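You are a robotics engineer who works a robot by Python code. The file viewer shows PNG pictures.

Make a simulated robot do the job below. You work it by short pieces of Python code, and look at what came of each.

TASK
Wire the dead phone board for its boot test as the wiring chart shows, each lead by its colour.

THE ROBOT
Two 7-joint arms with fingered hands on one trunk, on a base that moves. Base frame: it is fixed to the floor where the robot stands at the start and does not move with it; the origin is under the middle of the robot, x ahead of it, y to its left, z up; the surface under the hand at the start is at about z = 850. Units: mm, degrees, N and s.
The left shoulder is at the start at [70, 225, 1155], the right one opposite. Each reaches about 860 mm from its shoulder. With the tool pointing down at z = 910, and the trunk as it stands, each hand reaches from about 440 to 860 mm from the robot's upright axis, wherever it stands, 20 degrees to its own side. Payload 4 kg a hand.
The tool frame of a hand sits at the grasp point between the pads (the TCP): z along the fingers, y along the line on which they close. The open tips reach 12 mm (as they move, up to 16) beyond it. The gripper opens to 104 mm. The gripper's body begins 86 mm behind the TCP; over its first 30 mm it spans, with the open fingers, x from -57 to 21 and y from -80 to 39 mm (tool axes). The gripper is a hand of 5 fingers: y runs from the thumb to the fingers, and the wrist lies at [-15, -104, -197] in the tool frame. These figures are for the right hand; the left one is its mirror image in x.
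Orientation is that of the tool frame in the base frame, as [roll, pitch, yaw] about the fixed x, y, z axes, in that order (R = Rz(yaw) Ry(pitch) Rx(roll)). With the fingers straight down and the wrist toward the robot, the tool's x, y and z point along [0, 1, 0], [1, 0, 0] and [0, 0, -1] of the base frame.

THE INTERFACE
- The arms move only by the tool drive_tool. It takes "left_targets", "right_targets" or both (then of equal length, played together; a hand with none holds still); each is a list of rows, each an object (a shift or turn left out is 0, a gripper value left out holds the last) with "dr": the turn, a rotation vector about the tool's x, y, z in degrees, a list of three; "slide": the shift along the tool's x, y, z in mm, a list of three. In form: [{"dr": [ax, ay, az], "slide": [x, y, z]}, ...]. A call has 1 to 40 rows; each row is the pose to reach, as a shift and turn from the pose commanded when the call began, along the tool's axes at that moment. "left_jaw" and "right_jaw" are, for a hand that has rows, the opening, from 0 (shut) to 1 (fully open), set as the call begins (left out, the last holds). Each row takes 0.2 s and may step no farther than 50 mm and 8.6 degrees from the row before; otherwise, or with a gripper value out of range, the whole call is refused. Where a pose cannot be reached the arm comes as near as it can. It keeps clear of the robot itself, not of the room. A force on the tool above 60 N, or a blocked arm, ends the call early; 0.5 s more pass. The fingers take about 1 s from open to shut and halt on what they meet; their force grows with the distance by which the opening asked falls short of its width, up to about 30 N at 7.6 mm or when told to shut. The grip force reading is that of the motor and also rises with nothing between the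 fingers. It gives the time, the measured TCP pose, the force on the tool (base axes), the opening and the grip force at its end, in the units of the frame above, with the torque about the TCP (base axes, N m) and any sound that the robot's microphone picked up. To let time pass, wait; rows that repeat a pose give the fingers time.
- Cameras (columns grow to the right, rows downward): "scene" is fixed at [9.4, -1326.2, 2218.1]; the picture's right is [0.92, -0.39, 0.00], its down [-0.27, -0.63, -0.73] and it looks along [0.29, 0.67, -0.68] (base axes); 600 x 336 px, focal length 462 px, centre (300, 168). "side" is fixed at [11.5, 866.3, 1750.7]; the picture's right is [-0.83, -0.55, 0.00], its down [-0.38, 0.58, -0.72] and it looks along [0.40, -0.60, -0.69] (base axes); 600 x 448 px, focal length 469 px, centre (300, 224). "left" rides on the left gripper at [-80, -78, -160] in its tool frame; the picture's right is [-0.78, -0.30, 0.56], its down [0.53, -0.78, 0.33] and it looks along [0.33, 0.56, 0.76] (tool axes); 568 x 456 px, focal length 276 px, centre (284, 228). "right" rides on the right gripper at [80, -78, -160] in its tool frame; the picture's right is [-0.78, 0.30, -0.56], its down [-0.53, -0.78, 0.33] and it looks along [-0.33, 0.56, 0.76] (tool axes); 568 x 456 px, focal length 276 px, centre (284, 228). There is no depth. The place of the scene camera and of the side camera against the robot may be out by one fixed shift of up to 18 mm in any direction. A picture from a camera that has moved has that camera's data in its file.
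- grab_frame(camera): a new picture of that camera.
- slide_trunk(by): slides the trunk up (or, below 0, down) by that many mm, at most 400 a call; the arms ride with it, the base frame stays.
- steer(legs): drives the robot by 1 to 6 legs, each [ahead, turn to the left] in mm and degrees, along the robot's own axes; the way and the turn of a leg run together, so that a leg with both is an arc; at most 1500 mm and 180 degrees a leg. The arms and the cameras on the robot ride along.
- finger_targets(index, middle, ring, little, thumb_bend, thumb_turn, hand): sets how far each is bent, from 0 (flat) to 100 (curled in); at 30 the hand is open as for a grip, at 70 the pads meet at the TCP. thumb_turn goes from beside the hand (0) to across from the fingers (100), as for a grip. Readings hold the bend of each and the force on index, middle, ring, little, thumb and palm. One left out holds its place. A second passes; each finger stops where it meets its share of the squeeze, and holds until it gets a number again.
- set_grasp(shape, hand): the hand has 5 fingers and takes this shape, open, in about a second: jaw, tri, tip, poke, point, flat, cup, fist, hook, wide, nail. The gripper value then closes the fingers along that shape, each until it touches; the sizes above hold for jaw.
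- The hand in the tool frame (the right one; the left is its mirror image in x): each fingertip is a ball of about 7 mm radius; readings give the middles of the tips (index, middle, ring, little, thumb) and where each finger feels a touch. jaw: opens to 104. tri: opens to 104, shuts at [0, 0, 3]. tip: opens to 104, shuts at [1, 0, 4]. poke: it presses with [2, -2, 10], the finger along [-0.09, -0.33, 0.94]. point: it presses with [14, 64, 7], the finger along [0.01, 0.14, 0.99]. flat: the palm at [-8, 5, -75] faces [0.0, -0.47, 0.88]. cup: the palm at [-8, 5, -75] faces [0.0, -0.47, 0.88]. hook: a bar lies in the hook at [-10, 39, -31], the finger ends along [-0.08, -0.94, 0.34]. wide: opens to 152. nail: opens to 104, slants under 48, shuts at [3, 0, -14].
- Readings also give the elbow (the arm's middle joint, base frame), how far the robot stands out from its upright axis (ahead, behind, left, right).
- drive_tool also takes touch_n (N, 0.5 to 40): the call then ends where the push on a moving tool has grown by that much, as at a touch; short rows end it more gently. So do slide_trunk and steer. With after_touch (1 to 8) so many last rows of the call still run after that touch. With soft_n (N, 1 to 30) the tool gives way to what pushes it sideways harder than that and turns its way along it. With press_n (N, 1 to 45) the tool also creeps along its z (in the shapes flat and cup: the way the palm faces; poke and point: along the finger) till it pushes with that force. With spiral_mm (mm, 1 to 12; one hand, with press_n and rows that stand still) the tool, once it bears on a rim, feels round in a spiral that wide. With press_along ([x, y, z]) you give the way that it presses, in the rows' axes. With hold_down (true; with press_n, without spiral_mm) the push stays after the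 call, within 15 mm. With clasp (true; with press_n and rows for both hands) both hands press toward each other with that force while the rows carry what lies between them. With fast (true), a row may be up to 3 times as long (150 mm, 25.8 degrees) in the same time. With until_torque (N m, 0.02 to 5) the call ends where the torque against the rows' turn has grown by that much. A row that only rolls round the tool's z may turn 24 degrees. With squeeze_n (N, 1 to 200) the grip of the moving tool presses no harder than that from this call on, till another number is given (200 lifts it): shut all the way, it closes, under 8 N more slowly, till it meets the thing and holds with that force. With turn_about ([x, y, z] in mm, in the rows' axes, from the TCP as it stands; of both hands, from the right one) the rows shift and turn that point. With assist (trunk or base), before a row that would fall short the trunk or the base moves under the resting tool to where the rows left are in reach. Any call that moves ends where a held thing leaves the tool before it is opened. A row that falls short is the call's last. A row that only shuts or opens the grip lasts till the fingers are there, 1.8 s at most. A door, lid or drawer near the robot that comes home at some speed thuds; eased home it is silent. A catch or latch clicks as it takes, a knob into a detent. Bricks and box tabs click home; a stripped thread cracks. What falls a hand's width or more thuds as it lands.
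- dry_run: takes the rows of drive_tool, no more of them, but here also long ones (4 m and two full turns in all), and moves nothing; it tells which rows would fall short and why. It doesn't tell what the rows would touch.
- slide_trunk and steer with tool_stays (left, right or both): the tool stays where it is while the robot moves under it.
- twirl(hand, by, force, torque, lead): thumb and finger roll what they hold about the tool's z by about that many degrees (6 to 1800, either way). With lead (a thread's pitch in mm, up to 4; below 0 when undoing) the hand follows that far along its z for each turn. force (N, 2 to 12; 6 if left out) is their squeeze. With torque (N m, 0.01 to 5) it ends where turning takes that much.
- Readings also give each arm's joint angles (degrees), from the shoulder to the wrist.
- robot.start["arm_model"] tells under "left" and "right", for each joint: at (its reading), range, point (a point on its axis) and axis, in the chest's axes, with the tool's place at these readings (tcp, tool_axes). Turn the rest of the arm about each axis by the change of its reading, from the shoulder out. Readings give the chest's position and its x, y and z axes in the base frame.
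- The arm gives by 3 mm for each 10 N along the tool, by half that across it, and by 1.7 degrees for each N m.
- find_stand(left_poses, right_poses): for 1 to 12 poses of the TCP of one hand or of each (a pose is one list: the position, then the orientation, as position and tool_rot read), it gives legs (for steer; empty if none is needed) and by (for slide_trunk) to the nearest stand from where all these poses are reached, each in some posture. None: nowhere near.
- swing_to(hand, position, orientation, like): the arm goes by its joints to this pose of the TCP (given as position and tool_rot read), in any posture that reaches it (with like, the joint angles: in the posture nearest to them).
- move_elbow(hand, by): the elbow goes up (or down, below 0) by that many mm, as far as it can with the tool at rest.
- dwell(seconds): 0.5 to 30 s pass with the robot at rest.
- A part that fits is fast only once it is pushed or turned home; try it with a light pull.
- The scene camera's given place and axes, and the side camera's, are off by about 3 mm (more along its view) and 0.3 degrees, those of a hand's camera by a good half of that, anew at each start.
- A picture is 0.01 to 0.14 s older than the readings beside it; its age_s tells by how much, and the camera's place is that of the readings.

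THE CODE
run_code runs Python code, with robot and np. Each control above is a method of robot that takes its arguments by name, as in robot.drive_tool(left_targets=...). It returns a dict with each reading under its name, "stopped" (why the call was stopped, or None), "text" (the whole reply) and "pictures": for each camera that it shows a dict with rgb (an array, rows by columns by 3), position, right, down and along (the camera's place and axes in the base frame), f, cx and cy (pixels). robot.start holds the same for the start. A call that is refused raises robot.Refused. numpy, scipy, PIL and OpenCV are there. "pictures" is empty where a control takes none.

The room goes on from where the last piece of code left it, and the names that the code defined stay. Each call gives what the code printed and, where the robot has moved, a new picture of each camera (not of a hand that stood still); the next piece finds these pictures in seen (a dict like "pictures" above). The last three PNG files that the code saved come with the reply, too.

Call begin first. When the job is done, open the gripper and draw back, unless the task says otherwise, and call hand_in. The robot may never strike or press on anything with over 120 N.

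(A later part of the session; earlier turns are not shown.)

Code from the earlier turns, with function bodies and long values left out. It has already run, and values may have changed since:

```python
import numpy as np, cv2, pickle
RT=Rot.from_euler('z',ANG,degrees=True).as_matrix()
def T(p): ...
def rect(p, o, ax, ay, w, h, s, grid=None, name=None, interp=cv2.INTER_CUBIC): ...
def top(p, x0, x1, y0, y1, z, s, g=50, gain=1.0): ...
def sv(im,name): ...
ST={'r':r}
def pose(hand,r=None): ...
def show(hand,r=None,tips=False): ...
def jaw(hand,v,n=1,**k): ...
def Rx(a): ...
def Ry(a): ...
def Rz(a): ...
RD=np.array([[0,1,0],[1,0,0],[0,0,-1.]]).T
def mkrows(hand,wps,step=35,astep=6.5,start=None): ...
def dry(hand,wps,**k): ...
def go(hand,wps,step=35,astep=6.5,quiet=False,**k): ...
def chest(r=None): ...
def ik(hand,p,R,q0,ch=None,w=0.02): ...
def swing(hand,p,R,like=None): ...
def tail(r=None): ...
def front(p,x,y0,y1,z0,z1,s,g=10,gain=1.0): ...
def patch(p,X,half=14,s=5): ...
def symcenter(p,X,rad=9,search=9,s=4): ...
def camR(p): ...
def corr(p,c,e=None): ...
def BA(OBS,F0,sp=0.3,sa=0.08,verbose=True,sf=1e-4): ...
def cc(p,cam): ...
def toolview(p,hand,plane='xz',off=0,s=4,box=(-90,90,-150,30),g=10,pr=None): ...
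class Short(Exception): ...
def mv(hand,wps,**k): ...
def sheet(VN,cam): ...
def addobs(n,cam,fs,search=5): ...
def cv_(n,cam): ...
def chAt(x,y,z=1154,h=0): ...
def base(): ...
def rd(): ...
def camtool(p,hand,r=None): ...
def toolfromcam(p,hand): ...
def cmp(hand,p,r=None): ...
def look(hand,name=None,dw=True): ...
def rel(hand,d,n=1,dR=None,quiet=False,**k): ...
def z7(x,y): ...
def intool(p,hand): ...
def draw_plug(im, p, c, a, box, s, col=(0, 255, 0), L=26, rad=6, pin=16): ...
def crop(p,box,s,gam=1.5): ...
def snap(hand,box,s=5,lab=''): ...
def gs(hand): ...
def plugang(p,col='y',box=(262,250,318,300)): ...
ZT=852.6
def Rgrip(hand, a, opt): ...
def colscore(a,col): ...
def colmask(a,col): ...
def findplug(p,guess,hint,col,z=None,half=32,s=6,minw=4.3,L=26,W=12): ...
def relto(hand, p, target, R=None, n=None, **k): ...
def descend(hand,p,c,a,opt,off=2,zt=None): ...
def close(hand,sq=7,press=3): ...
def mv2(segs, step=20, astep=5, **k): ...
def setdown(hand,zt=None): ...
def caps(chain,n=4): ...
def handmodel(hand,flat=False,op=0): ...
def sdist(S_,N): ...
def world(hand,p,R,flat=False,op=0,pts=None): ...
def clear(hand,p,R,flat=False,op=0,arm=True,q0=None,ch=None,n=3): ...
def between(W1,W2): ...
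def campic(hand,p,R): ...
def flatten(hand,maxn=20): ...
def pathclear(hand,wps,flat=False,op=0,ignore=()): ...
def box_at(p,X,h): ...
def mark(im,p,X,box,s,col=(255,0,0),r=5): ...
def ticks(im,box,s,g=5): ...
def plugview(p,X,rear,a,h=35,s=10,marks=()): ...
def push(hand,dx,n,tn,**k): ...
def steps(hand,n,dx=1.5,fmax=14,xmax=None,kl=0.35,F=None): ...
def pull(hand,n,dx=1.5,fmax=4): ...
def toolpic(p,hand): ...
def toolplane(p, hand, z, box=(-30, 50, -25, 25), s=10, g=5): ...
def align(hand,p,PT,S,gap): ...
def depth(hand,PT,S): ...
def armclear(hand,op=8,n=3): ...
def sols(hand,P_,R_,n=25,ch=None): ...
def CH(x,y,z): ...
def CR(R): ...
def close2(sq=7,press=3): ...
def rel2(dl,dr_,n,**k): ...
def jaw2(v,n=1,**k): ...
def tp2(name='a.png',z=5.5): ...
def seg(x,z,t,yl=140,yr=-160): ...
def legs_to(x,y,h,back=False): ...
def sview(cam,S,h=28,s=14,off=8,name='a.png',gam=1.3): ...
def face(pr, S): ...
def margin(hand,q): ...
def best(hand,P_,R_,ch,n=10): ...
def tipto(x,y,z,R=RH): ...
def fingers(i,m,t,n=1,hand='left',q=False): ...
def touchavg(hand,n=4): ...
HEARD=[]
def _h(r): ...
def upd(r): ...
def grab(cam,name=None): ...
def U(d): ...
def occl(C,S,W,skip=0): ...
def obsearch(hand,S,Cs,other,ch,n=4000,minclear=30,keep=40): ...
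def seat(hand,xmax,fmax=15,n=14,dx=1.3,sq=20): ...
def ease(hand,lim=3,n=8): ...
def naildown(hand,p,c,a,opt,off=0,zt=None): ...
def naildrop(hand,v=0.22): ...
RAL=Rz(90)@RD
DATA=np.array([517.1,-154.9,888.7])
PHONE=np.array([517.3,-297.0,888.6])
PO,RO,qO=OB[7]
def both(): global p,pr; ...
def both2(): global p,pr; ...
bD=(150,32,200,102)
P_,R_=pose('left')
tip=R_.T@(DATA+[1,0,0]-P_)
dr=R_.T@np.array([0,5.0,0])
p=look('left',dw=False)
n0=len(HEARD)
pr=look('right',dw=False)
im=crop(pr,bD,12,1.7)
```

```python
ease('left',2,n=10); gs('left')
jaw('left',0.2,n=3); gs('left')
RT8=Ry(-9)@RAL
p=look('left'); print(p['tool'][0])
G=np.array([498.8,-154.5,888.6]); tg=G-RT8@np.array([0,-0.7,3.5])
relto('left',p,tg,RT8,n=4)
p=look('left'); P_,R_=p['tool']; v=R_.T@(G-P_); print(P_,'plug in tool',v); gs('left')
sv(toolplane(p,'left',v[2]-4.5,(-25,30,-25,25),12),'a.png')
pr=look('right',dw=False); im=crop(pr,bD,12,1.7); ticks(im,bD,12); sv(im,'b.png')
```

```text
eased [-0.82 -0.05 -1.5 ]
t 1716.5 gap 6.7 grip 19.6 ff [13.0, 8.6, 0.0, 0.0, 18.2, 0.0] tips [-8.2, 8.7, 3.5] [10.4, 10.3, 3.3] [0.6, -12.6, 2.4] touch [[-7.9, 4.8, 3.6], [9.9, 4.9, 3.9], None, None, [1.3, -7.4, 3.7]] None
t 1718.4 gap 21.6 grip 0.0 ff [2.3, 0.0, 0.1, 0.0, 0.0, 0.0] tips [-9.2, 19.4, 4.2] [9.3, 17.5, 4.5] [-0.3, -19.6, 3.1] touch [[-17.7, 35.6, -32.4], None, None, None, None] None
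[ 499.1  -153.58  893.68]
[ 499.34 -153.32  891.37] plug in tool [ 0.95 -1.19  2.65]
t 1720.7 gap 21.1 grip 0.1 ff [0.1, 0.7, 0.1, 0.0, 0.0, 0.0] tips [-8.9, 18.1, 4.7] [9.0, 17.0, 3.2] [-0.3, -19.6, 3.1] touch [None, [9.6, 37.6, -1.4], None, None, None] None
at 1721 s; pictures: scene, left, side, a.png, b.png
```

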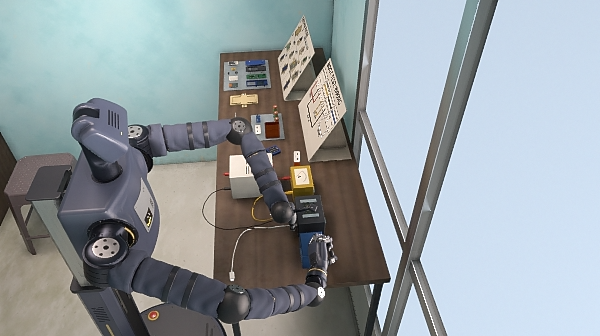

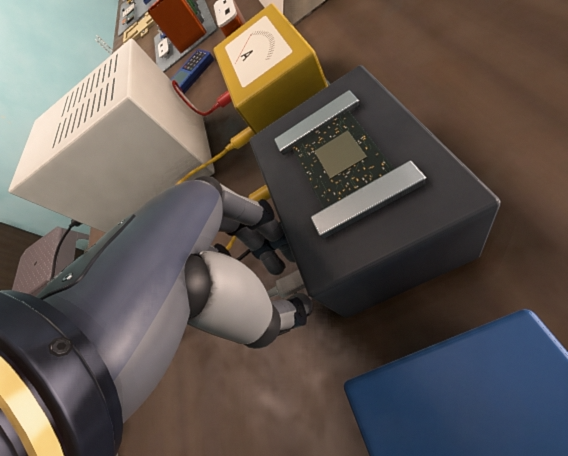

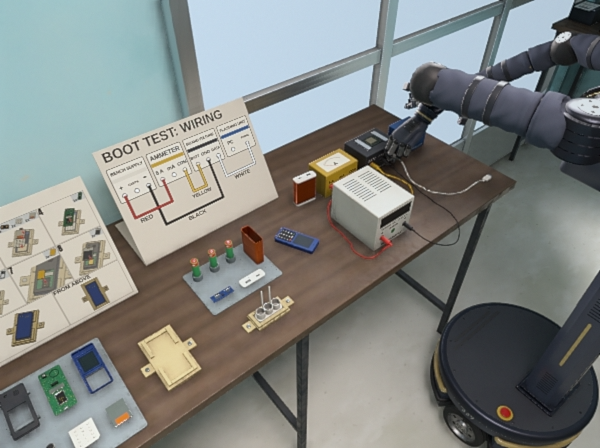

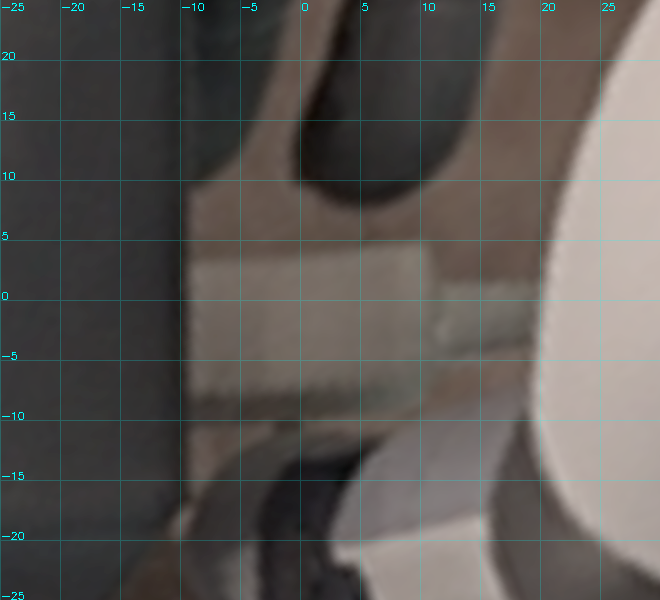

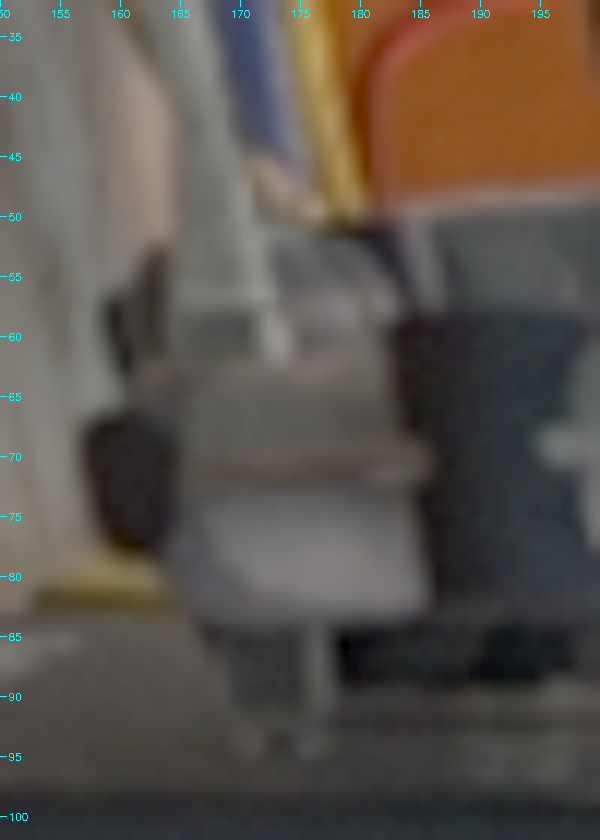

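```python
rel('left',[-0.8,-0.5,0.9],1,quiet=True)
jaw('left',0,n=8,squeeze_n=18); gs('left'); show('left')
n0=len(HEARD)
for i in range(14):
    steps('left',1,1.1,20,kl=0.15)
    F=RT.T@np.array(ST['r']['left_wrist_force']); tc=ST['r']['left_touch']
    if len(HEARD)>n0 or -F[0]>17 or pose('left')[0][0]>503 or ST['r']['left_finger_gap']<2 or (tc and tc[0] and tc[0][0]<-13): break
gs('left'); print(ST['r']['left_moment'])
pr=look('right',dw=False); im=crop(pr,bD,12,1.7); ticks(im,bD,12); sv(im,'b.png')
```

```text
t 1723.4 gap 6.0 grip 17.9 ff [8.2, 9.3, 0.0, 0.0, 18.6, 0.0] tips [-9.6, 10.0, 4.3] [9.3, 10.8, 3.9] [-0.7, -10.0, 3.2] touch [[-9.1, 5.1, 3.0], [8.9, 6.1, 4.3], None, None, [-0.5, -7.3, 2.4]] None
left t 1723.4 pos [ 498.68 -153.76  892.8 ] x [-0.989, 0.0, -0.148] z [0.148, 0.003, -0.989] F [ 0.95 -1.38  0.7 ] gap 6.0 grip 17.9 stop None
   q [89.4, 12.8, -121.2, 80.5, -105.0, 91.9, -14.7] elbow [ 333.51  -19.92 1244.3 ]
0 [ 498.68 -153.76  892.8 ] F [-0.73 -1.69  0.2 ] ff [8.2, 9.2, 18.6] tipx -9.6 9.3 -0.7 [] 
0 [ 499.1  -153.74  892.6 ] F [-2.73 -0.33 -0.6 ] ff [8.5, 9.5, 18.6] tipx -9.6 9.3 1.4 [] 
0 [ 497.49 -153.29  891.6 ] F [-2.85 -0.26 -0.5 ] ff [8.6, 9.7, 18.6] tipx -9.6 9.3 1.4 [] 
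0 [ 499.84 -152.77  891.2 ] F [-3.63 -1.13  0.6 ] ff [8.1, 10.0, 18.7] tipx -9.6 9.3 1.4 [] 
0 [ 500.25 -152.75  891.  ] F [-6.69  0.95  0.  ] ff [8.3, 10.4, 18.6] tipx -9.6 9.3 1.7 [] 
>>> 1725.7 heard: snap
0 [ 499.08 -153.01  891.9 ] F [-8.74  1.15  0.3 ] ff [7.7, 10.7, 18.1] tipx -9.6 9.3 1.7 ['heard: snap'] 
t 1725.7 gap 5.9 grip 18.1 ff [7.7, 10.7, 0.1, 0.0, 18.1, 0.0] tips [-9.6, 10.0, 4.3] [9.3, 10.8, 3.9] [1.7, -11.1, 3.3] touch [[-8.2, 5.1, 3.0], [8.8, 6.9, 4.1], None, None, [1.4, -6.8, 2.8]] None
[0.02, 0.05, -0.01]
at 1726 s; pictures: scene, left, side, b.png
```

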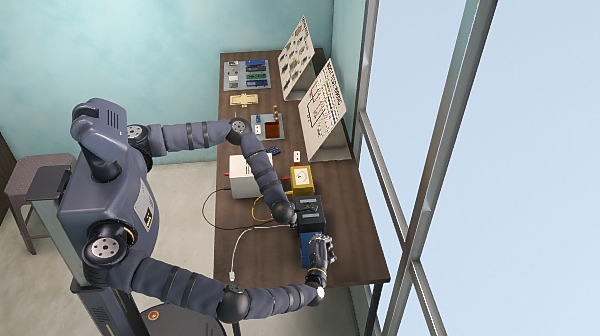

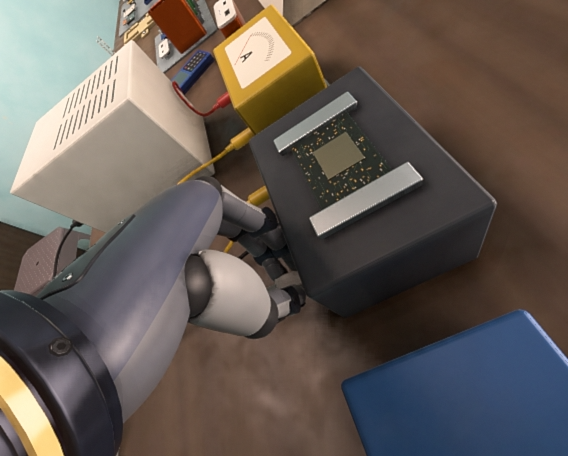

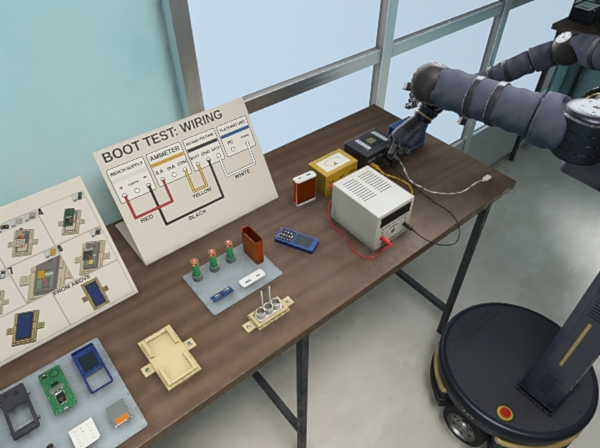

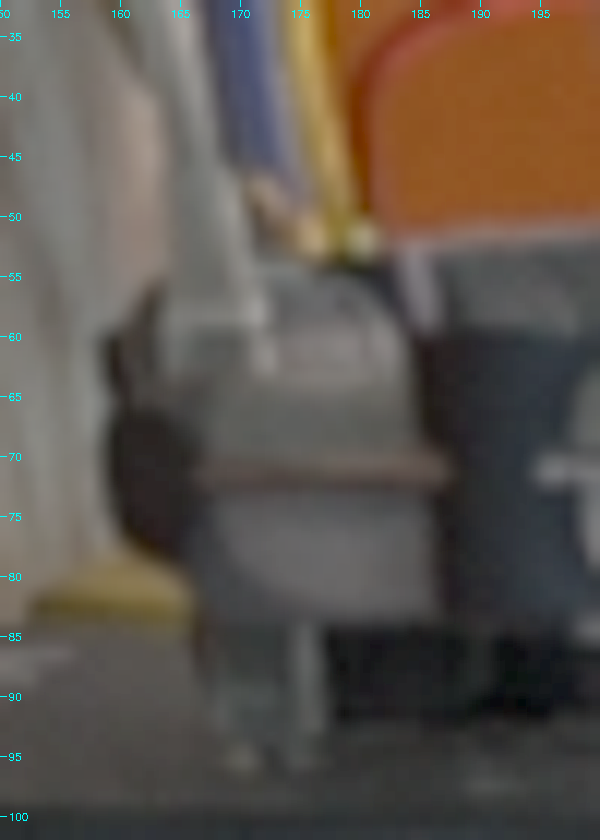

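```python
for i in range(6):
    steps('left',1,1.0,20,kl=0.15)
    F=RT.T@np.array(ST['r']['left_wrist_force']); tc=ST['r']['left_touch']
    if -F[0]>13 or pose('left')[0][0]>503 or (tc and tc[0] and tc[0][0]<-13): break
gs('left')
ease('left',2,n=10)
jaw('left',0.19,n=3); gs('left')
rel('left',[-3,-1,15],3,quiet=True); rel('left',[-25,0,80],4,quiet=True)
pr=look('right'); im=crop(pr,bD,12,1.7); ticks(im,bD,12); sv(im,'b.png')
p=look('left',dw=False); sv(top(p,465,530,-185,-95,891.5,11,5,1.6),'a.png')
```

```text
0 [ 499.45 -153.21  891.8 ] F [-8.66  0.55 -0.1 ] ff [8.5, 10.0, 17.7] tipx -9.6 9.3 1.1 [] 
0 [ 500.78 -153.42  892.  ] F [-10.19   1.44   1.  ] ff [10.0, 9.9, 17.7] tipx -9.6 9.3 1.1 [] 
0 [ 501.04 -153.24  892.1 ] F [-13.16  -0.12   0.1 ] ff [10.9, 10.3, 18.9] tipx -9.6 9.3 1.1 [] 
t 1727.0 gap 5.5 grip 17.9 ff [10.9, 10.3, 0.0, 0.0, 18.9, 0.1] tips [-9.6, 10.0, 4.3] [9.3, 10.8, 3.9] [1.1, -11.2, 3.0] touch [[-9.1, 4.3, 4.6], [9.1, 6.0, 5.0], None, None, [1.5, -7.7, 2.9]] None
eased [-1.29 -1.24 -0.9 ]
t 1730.2 gap 21.0 grip 0.0 ff [0.0, 0.0, 0.0, 0.0, 0.0, 0.0] tips [-9.1, 17.7, 4.0] [9.4, 16.4, 4.7] [-0.4, -17.9, 2.7] touch None None
at 1733 s; pictures: scene, left, side, b.png, a.png
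```

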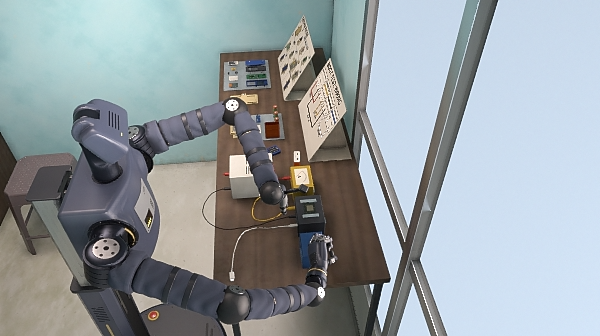

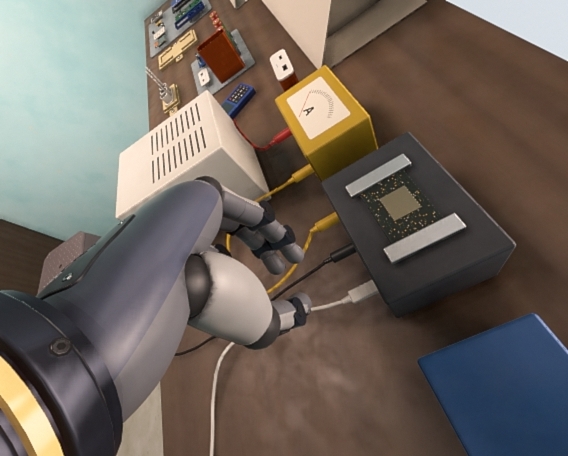

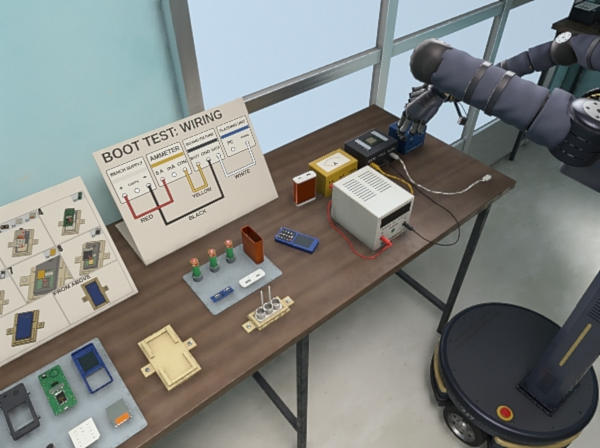

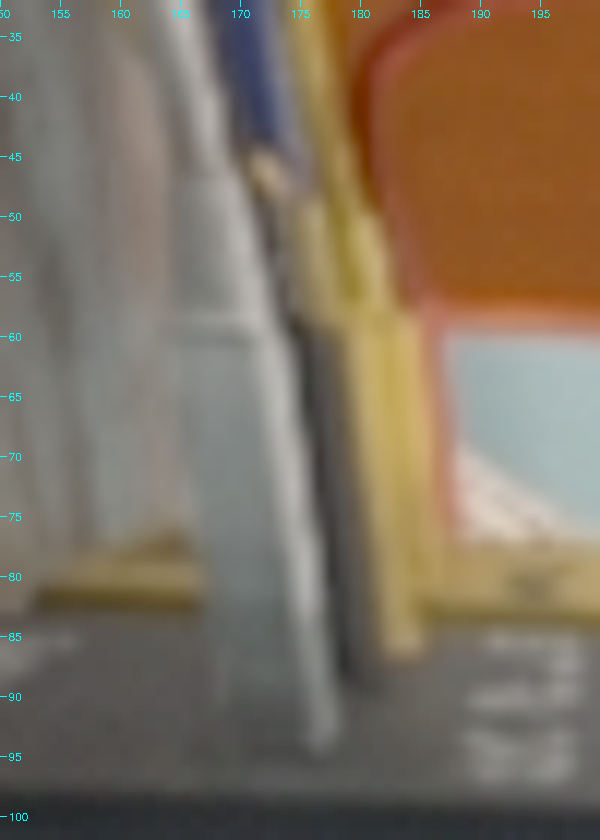

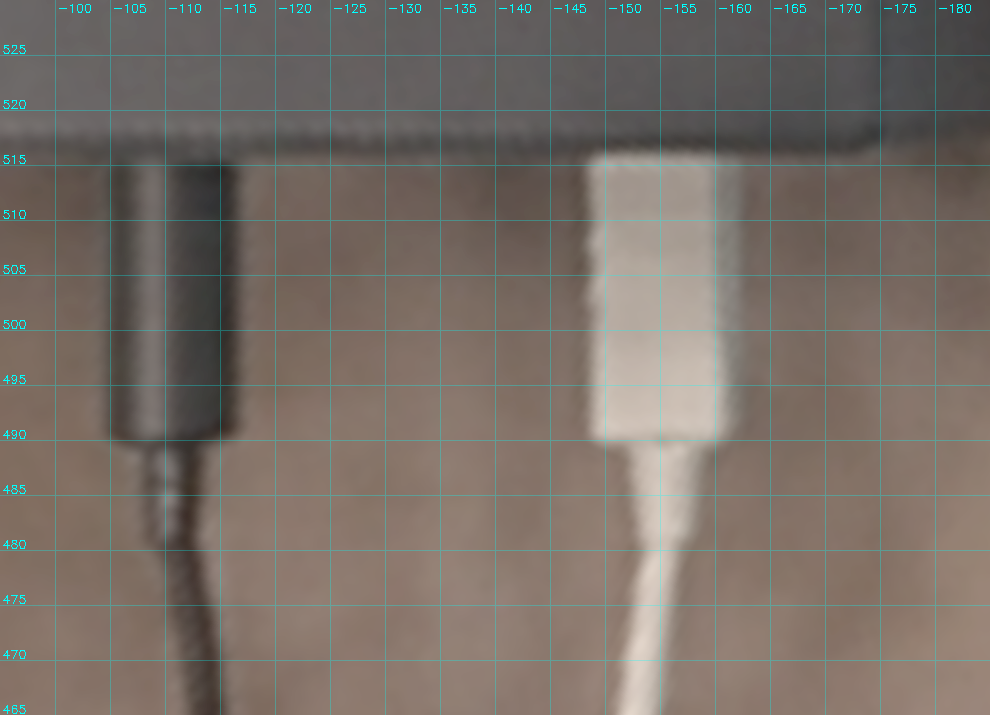

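```python
mv('right',[(PO+[-20,-40,60],RO),(PO+[-70,-260,130],RO)])
mv('left',[((440,-170,1050),Rx(-20)@RAL)])
upd(robot.set_grasp(shape='nail',hand='left')); jaw('left',0.27,n=5)
b_=base()
r=upd(robot.steer(legs=[[0,35-b_[2]],[-195,0],[0,-35],[150,0]])); print(base(),r['stopped'],chest()[0])
ch=chest()
Pp=np.array([273,-327,844.]); Pi=np.array([495,-297,877.])
for P_,R_ in [(Pp,RD),((340,-340,870),Rz(45)@RD),(Pi,RAL),(Pi+[0,0,15],Ry(-8)@RAL)]:
    print(P_,[s for s in sols('left',np.array(P_,float),R_,16,ch) if s[1][5]>0][:2])
show('left'); show('right')
```

```text
right t 1735.3 pos [ 562.37 -568.06 1079.2 ] x [-0.571, 0.244, -0.784] z [0.747, 0.551, -0.373] F [0.23 0.28 0.8 ] gap 30.2 grip 0.1 stop None
   q [95.1, 58.1, -124.7, 73.3, 29.7, 61.0, 5.9] elbow [ 182.55 -795.61 1255.8 ]
   err [-1.05  1.83 -0.61] [ 0.07 -0.04  0.08]
left t 1736.6 pos [ 442.37 -169.   1052.4 ] x [-1.0, 0.0, -0.002] z [0.002, -0.342, -0.94] F [ 0.37 -0.51  0.8 ] gap 21.0 grip 0.0 stop None
   q [105.6, 30.7, -106.1, 100.8, -84.5, 95.6, -21.8] elbow [ 289.24   76.47 1325.6 ]
   err [2.37 1.   2.4 ] [-0.  -0.1 -0. ]
[ -77.1  -409.87    0.2 ] None [ -78.04 -409.22 1249.6 ]
[ 273. -327.  844.] [(4.9, [-13, 9, -35, 131, 159, 84, -148], [-66, -144, 927]), (3.0, [80, 23, -131, 131, -161, 86, -52], [294, -67, 1185])]
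(340, -340, 870) [(15.8, [82, 13, -118, 113, -127, 99, -27], [313, -127, 1198]), (3.0, [107, -9, -144, 113, -106, 67, -11], [305, -249, 1332])]
[ 495. -297.  877.] [(20.2, [90, 2, -127, 64, -91, 90, -27], [322, -189, 1237]), (3.0, [97, -6, -144, 64, -74, 79, -28], [318, -228, 1275])]
[ 495. -297.  892.] [(8.4, [99, -1, -139, 74, -85, 79, -16], [319, -206, 1286]), (4.1, [101, -4, -143, 74, -81, 76, -17], [317, -218, 1296])]
left t 1746.3 pos [ 429.12 -275.77 1053.6 ] x [-1.0, -0.016, -0.0] z [0.005, -0.342, -0.94] F [ 0.34 -0.42  0.5 ] gap 27.7 grip 0.2 stop None
   q [105.5, 30.5, -106.0, 100.5, -84.5, 95.7, -21.9] elbow [ 280.5   -36.02 1322.2 ]
right t 1746.3 pos [ 555.64 -673.22 1081.3 ] x [-0.574, 0.234, -0.785] z [0.738, 0.562, -0.372] F [0.  0.  0.2] gap 30.2 grip 0.0 stop None
   q [94.9, 58.2, -124.4, 73.4, 29.6, 60.9, 5.9] elbow [ 186.03 -903.97 1256.1 ]
at 1746 s; pictures: scene, right, left, side
```

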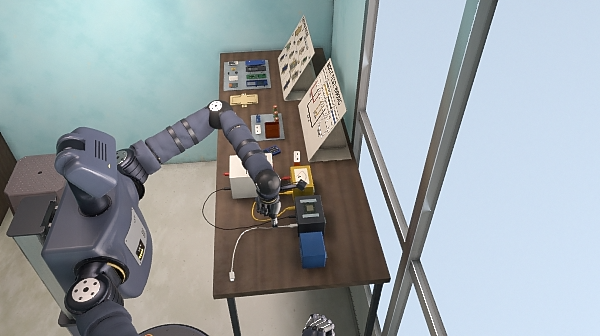

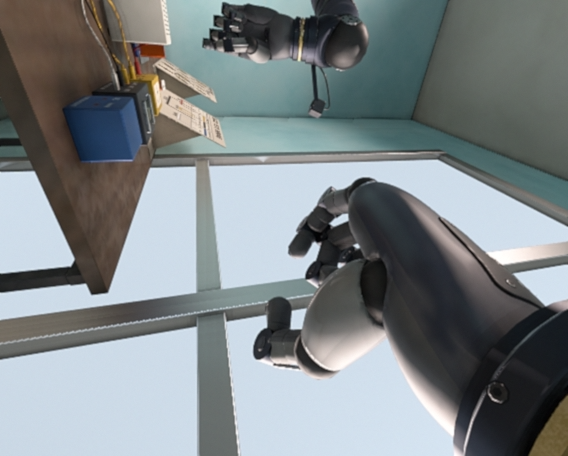

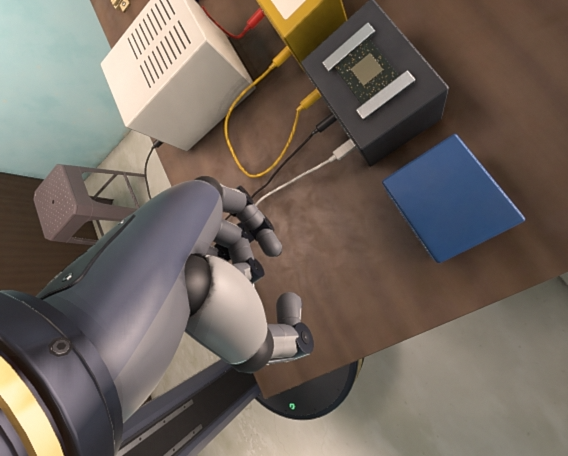

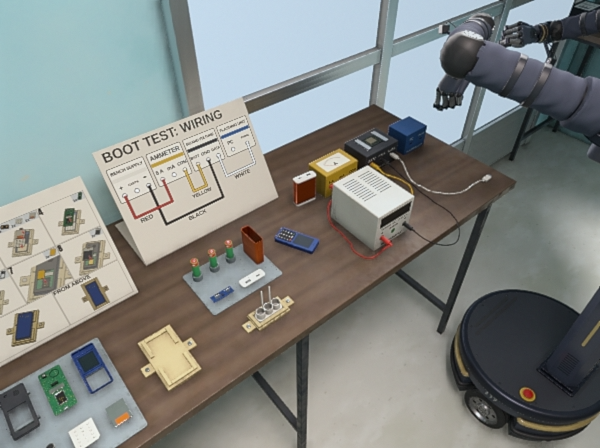

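```python
q,e,pts=ik('left',Pi,RAL,[90,2,-127,64,-91,90,-27],ch); W1,_=world('left',Pi,RAL,False,14,pts)
W2,_=world('left',Pi+[-50,0,0],RAL,False,14); W3,_=world('left',Pi+[0,0,15],Ry(-9)@RAL,False,14)
WO=np.vstack([W1,W2,W3])
OB=obsearch('right',PHONE-[5,0,0],[(465,495),(-530,-420),(885,925)],WO[::2],ch,n=40000,minclear=20,keep=30)
r=upd(robot.steer(legs=[[-70,0]])); print(base(),r['stopped'])
w=[((330,-310,950),Rz(50)@RD),((270,-325,895),RD)]
print(dry('left',w+[(Pp,RD),((285,-335,870),Rz(15)@RD),((340,-340,872),Rz(55)@RD),((395,-315,875),RAL)])['text'][:400])
```

```text
0 135 C [ 469. -500.  917.] P [ 639. -405.  907.] z [ 0.64  0.48 -0.6 ] (20.0, [47, 14, -52, 49, 144, -31, -130], [237, -698, 1037]) (35.6, 'thumb', 'table') 48
1 153 C [ 470. -527.  888.] P [ 638. -428.  899.] z [ 0.98 -0.02 -0.2 ] (26.3, [30, 3, -28, 72, 35, -31, -121], [172, -643, 973]) (22.2, 'index', 'table') 46
2 165 C [ 476. -511.  887.] P [ 633. -396.  890.] z [ 0.87  0.21 -0.44] (39.5, [48, 16, -61, 61, 98, -20, -126], [238, -711, 1043]) (21.2, 'index', 'table') 47
3 190 C [ 471. -524.  914.] P [ 617. -399.  885.] z [ 0.6   0.42 -0.68] (25.5, [76, 15, -121, 49, 37, 35, 13], [303, -702, 1160]) (20.1, 'thumb', 'table') 51
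4 197 C [ 470. -527.  889.] P [ 612. -393.  898.] z [ 0.68  0.51 -0.53] (37.8, [48, 15, -55, 49, -42, 41, 35], [241, -703, 1043]) (28.0, 'thumb', 'table') 47
[-146.03 -408.51    0.1 ] None
every row is in reach
left fingertips at the last pose, as now bent (base frame): [[290.0, -399.0, 889.0], [272.0, -419.0, 922.0], [256.0, -417.0, 930.0], [245.0, -415.0, 937.0], [277.0, -440.0, 890.0]]
at 1748 s; pictures: scene, right, left, side
```

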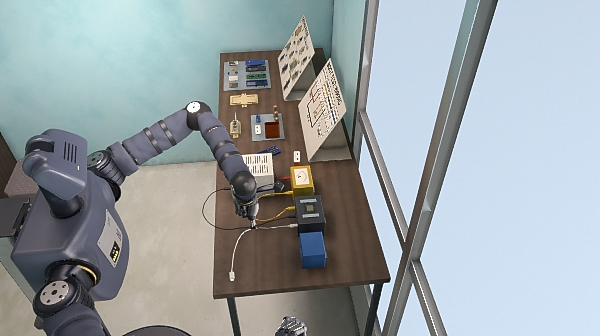

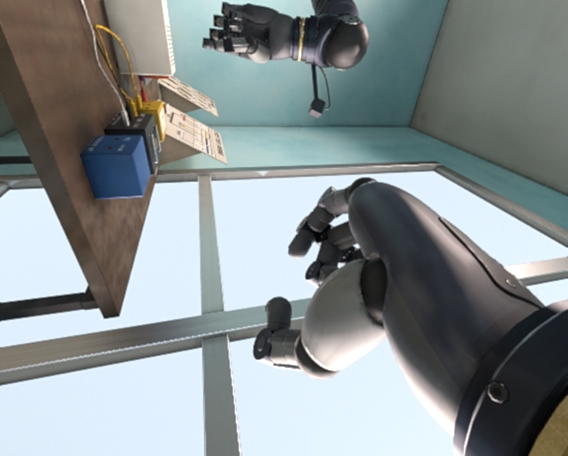

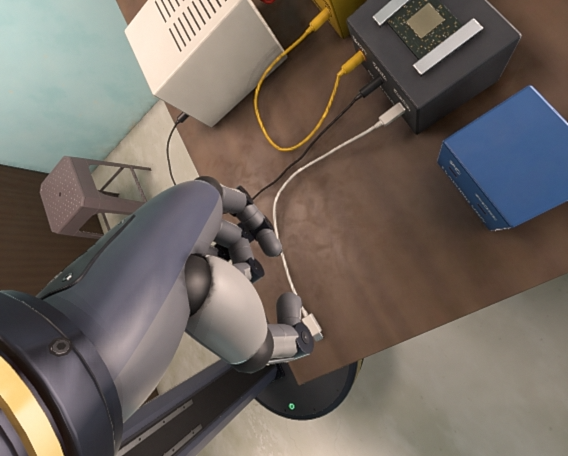

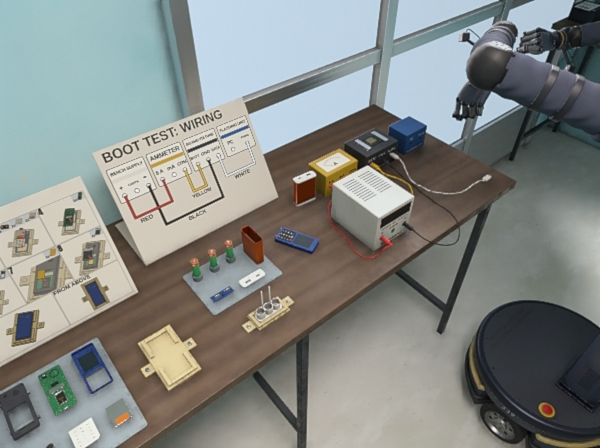

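```python
PO,RO,qO=OB[0]
print(pathclear('left',w,op=14)); mv('left',w)
p=look('left'); sv(top(p,235,315,-375,-275,ZT+8,10,10,1.0),'a.png')
```

```text
[(86.4, 'index', 'table'), (31.4, 'index', 'table')]
left t 1751.4 pos [ 266.77 -325.18  896.4 ] x [0.005, 1.0, 0.003] z [0.002, 0.003, -1.0] F [0.42 0.34 0.3 ] gap 27.7 grip 0.1 stop None
   q [98.1, 22.6, -133.1, 129.6, -147.9, 73.6, -53.2] elbow [ 233.54  -70.54 1278.4 ]
   err [-3.23 -0.18  1.4 ] [ 0.2 -0.1 -0.3]
at 1752 s; pictures: scene, left, side, a.png
```

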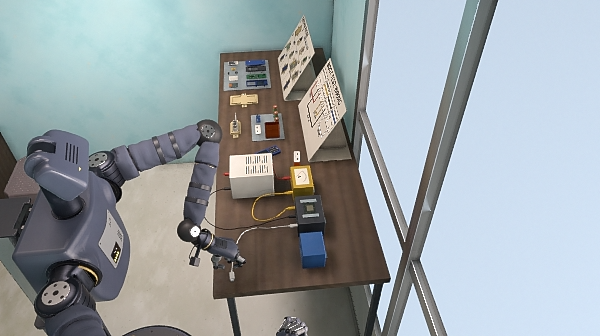

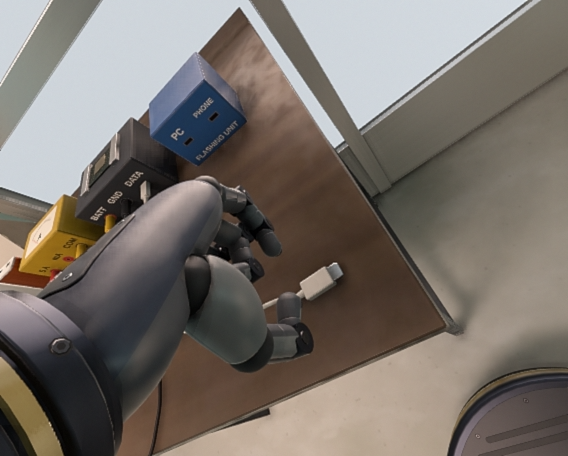

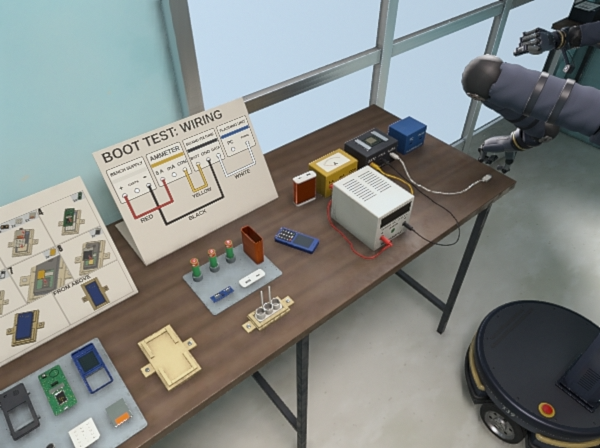

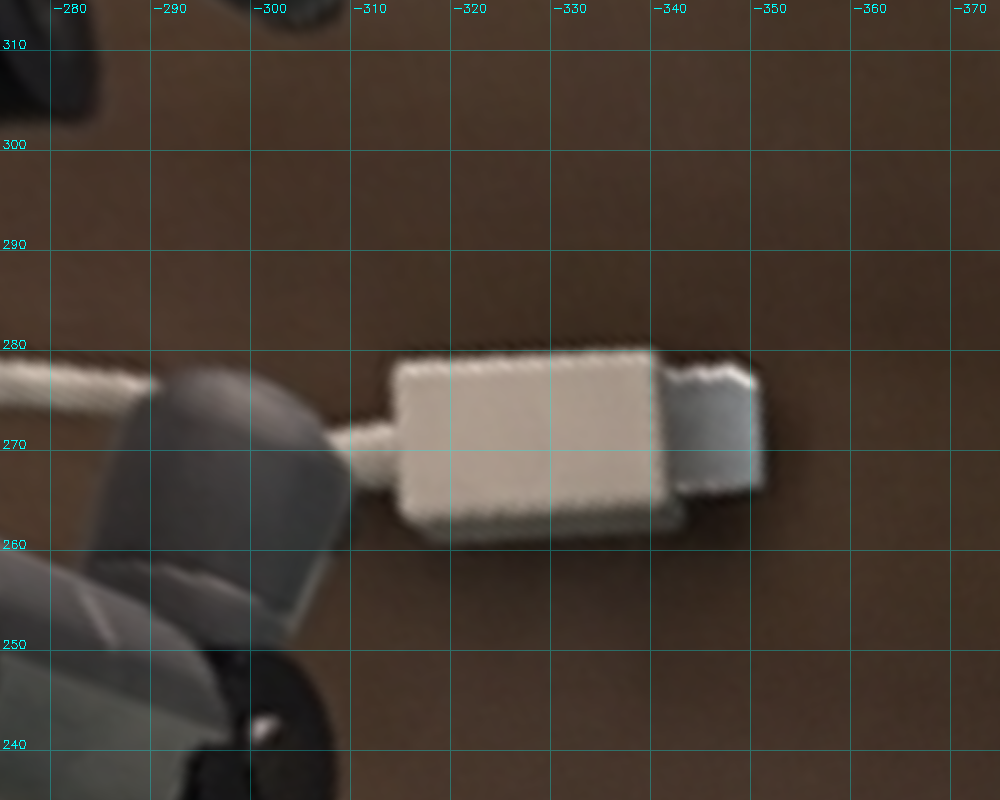

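```python
print(PO, RO, RAL, RD, PHONE)
print(pose('left'), pose('right'))
```

```text
[ 639.45 -405.41  906.54] [[-0.76  0.09  0.64]
 [ 0.49  0.73  0.48]
 [-0.42  0.67 -0.6 ]] [[-1.  0.  0.]
 [ 0.  1.  0.]
 [ 0.  0. -1.]] [[ 0.  1.  0.]
 [ 1.  0.  0.]
 [ 0.  0. -1.]] [ 517.3 -297.   888.6]
(array([ 267.09, -325.19,  896.3 ]), array([[ 0.,  1.,  0.],
       [ 1., -0.,  0.],
       [ 0., -0., -1.]])) (array([ 491.04, -673.65, 1079.9 ]), array([[-0.57, -0.35,  0.74],
       [ 0.24,  0.79,  0.56],
       [-0.78,  0.5 , -0.37]]))
at 1752 s; pictures: none, as the robot has not moved
```

```python
p=look('left')
a=top(p,240,310,-365,-295,ZT+8,9,10,1.3)
sv(a,'a.png'); sv(crop(p,(0,0,568,456),1.5,1.2),'b.png')
print(p['tool']); gs('left')
print(Rgrip('left',U(-87),'A'))
```

```text
(array([ 267.88, -325.29,  895.82]), array([[ 0.,  1., -0.],
       [ 1., -0.,  0.],
       [ 0., -0., -1.]]))
t 1752.4 gap 27.7 grip 0.0 ff [0.1, 0.0, 0.0, 0.0, 0.1, 0.0] tips [-1.4, 20.7, -13.7] [8.4, -3.0, -46.7] [-1.8, -22.1, -15.0] touch None None
[[-0.05  1.    0.  ]
 [ 1.    0.05  0.  ]
 [-0.    0.   -1.  ]]
at 1752 s; pictures: scene, side, a.png, b.png
```

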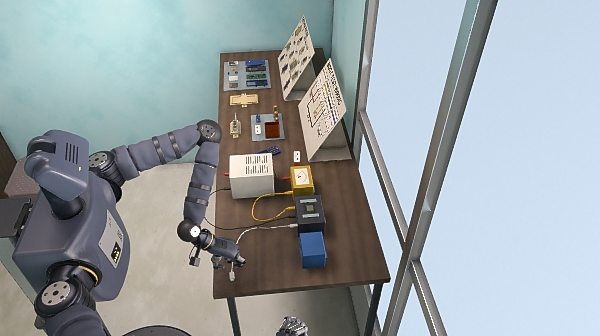

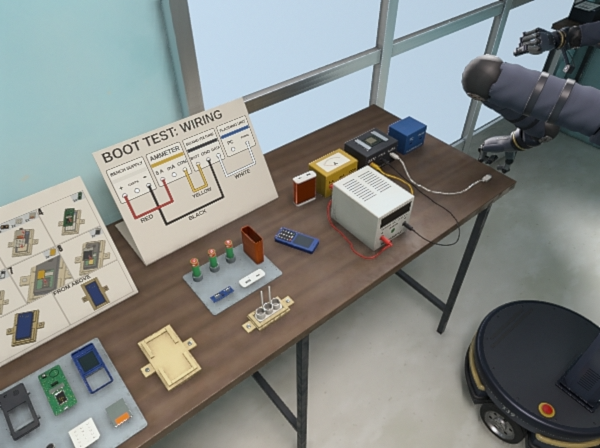

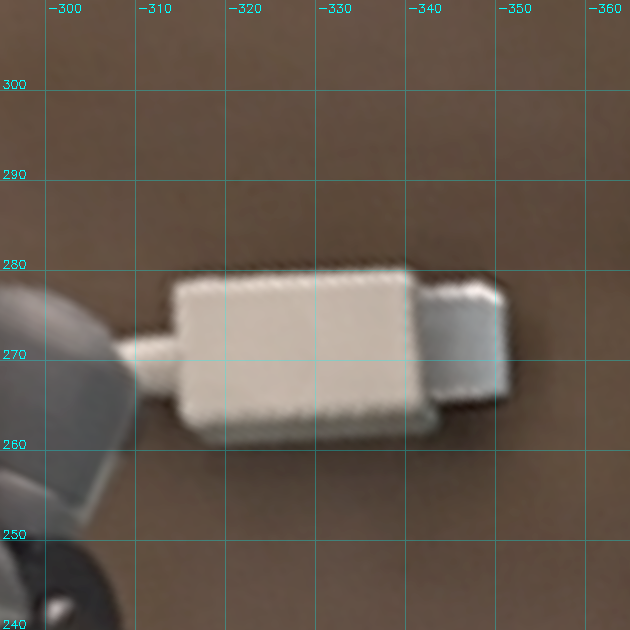

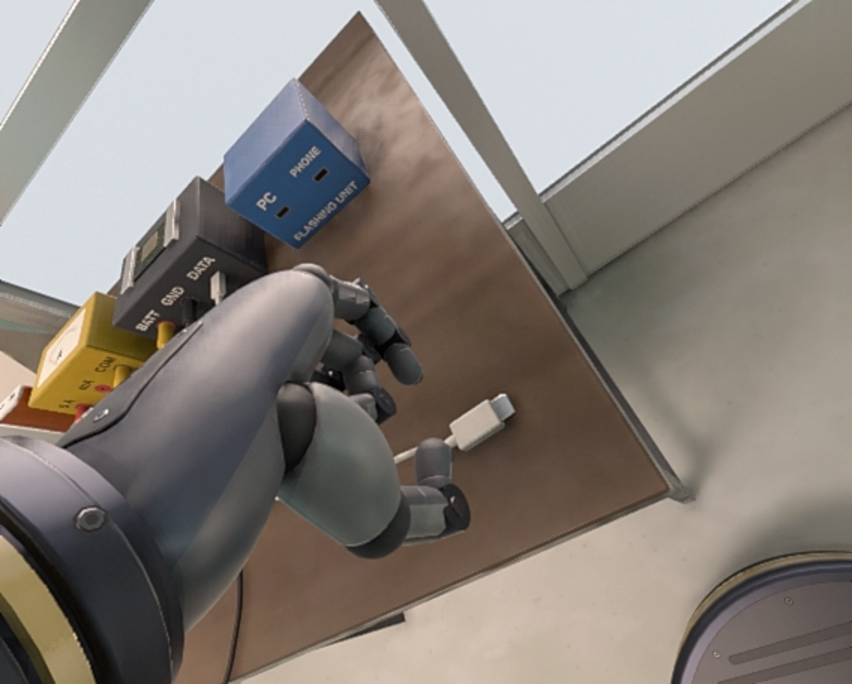

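```python
naildown('left',p,np.array([271.7,-328.0]),U(-87),'A',off=1)
p=look('left')
sv(top(p,240,310,-365,-295,ZT+8,9,10,1.3),'a.png'); sv(crop(p,box_at(p,[272,-328,858],60),6,1.2),'b.png')
```

```text
target [ 272.26 -325.37] at [ 273.34 -324.08  843.9 ]
t 1757.1 gap 28.6 grip 0.1 ff [0.5, 0.0, 0.0, 0.0, 0.0, 0.0] tips [-1.4, 20.7, -13.7] [8.4, -3.0, -46.7] [-1.8, -22.1, -15.0] touch [[-5.9, 17.0, -7.8], None, None, None, None] stopped in row 10 (left hand): the force on the tool changed by as much as was asked; the commanded pose now lies on the row's line, as far along as the tool got
at 1758 s; pictures: scene, left, side, a.png, b.png
```

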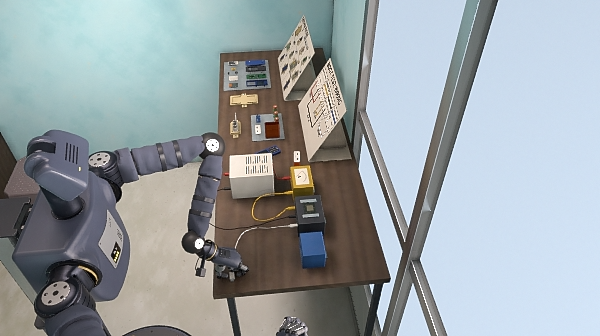

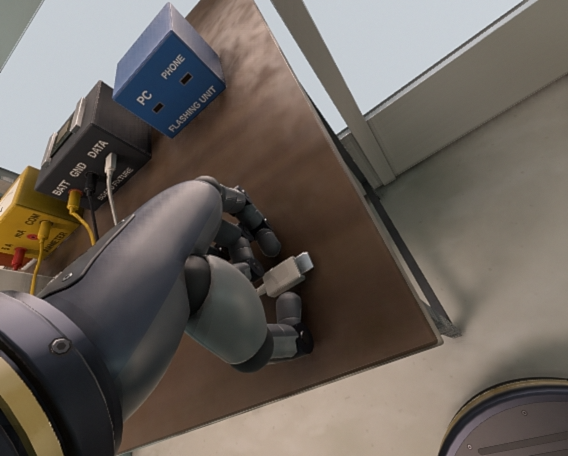

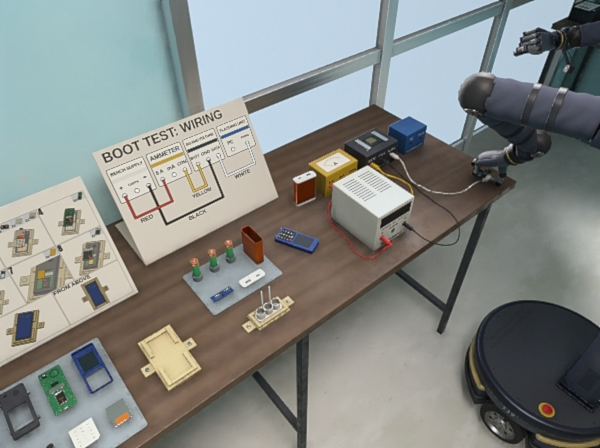

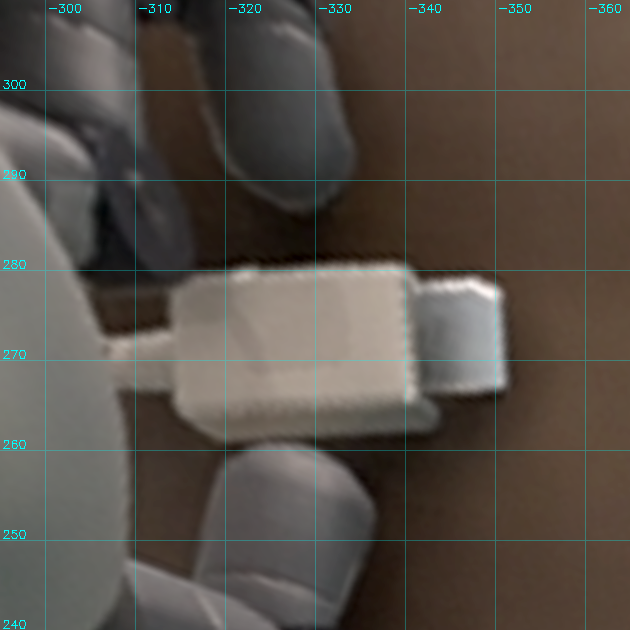

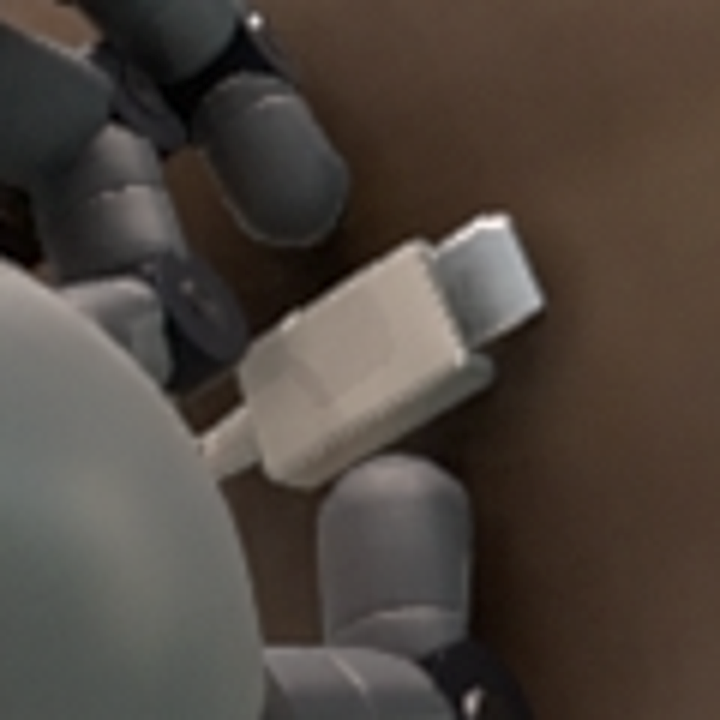

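```python
close('left',5,3)
rel('left',[0,0,16],2,quiet=True); gs('left')
p=look('left')
sv(toolplane(p,'left',-16,box=(-40,30,-25,25),s=10),'a.png'); sv(crop(p,box_at(p,p['tool'][0]+[0,0,14],60),6,1.2),'b.png')
print(p['tool'][0], RT.T@np.array(ST['r']['left_wrist_force']))
```

```text
t 1760.5 gap 11.2 grip 4.8 ff [7.6, 0.1, 0.1, 0.1, 5.9, 0.1] tips [-2.9, 12.1, -13.7] [9.0, -3.3, -56.8] [-3.3, -14.4, -14.8] touch [[-3.2, 8.7, -11.1], None, None, None, [-1.8, -9.0, -13.6]] None
t 1761.4 gap 11.0 grip 4.6 ff [4.8, 0.1, 0.0, 0.1, 4.8, 0.1] tips [-2.9, 12.1, -13.7] [9.0, -3.3, -56.8] [-3.3, -14.4, -14.8] touch [[-1.4, 7.0, -12.6], None, None, None, [-1.4, -9.1, -14.7]] None
[ 274.81 -325.01  858.28] [ 0.03 -0.1   0.  ]
at 1762 s; pictures: scene, left, side, a.png, b.png
```

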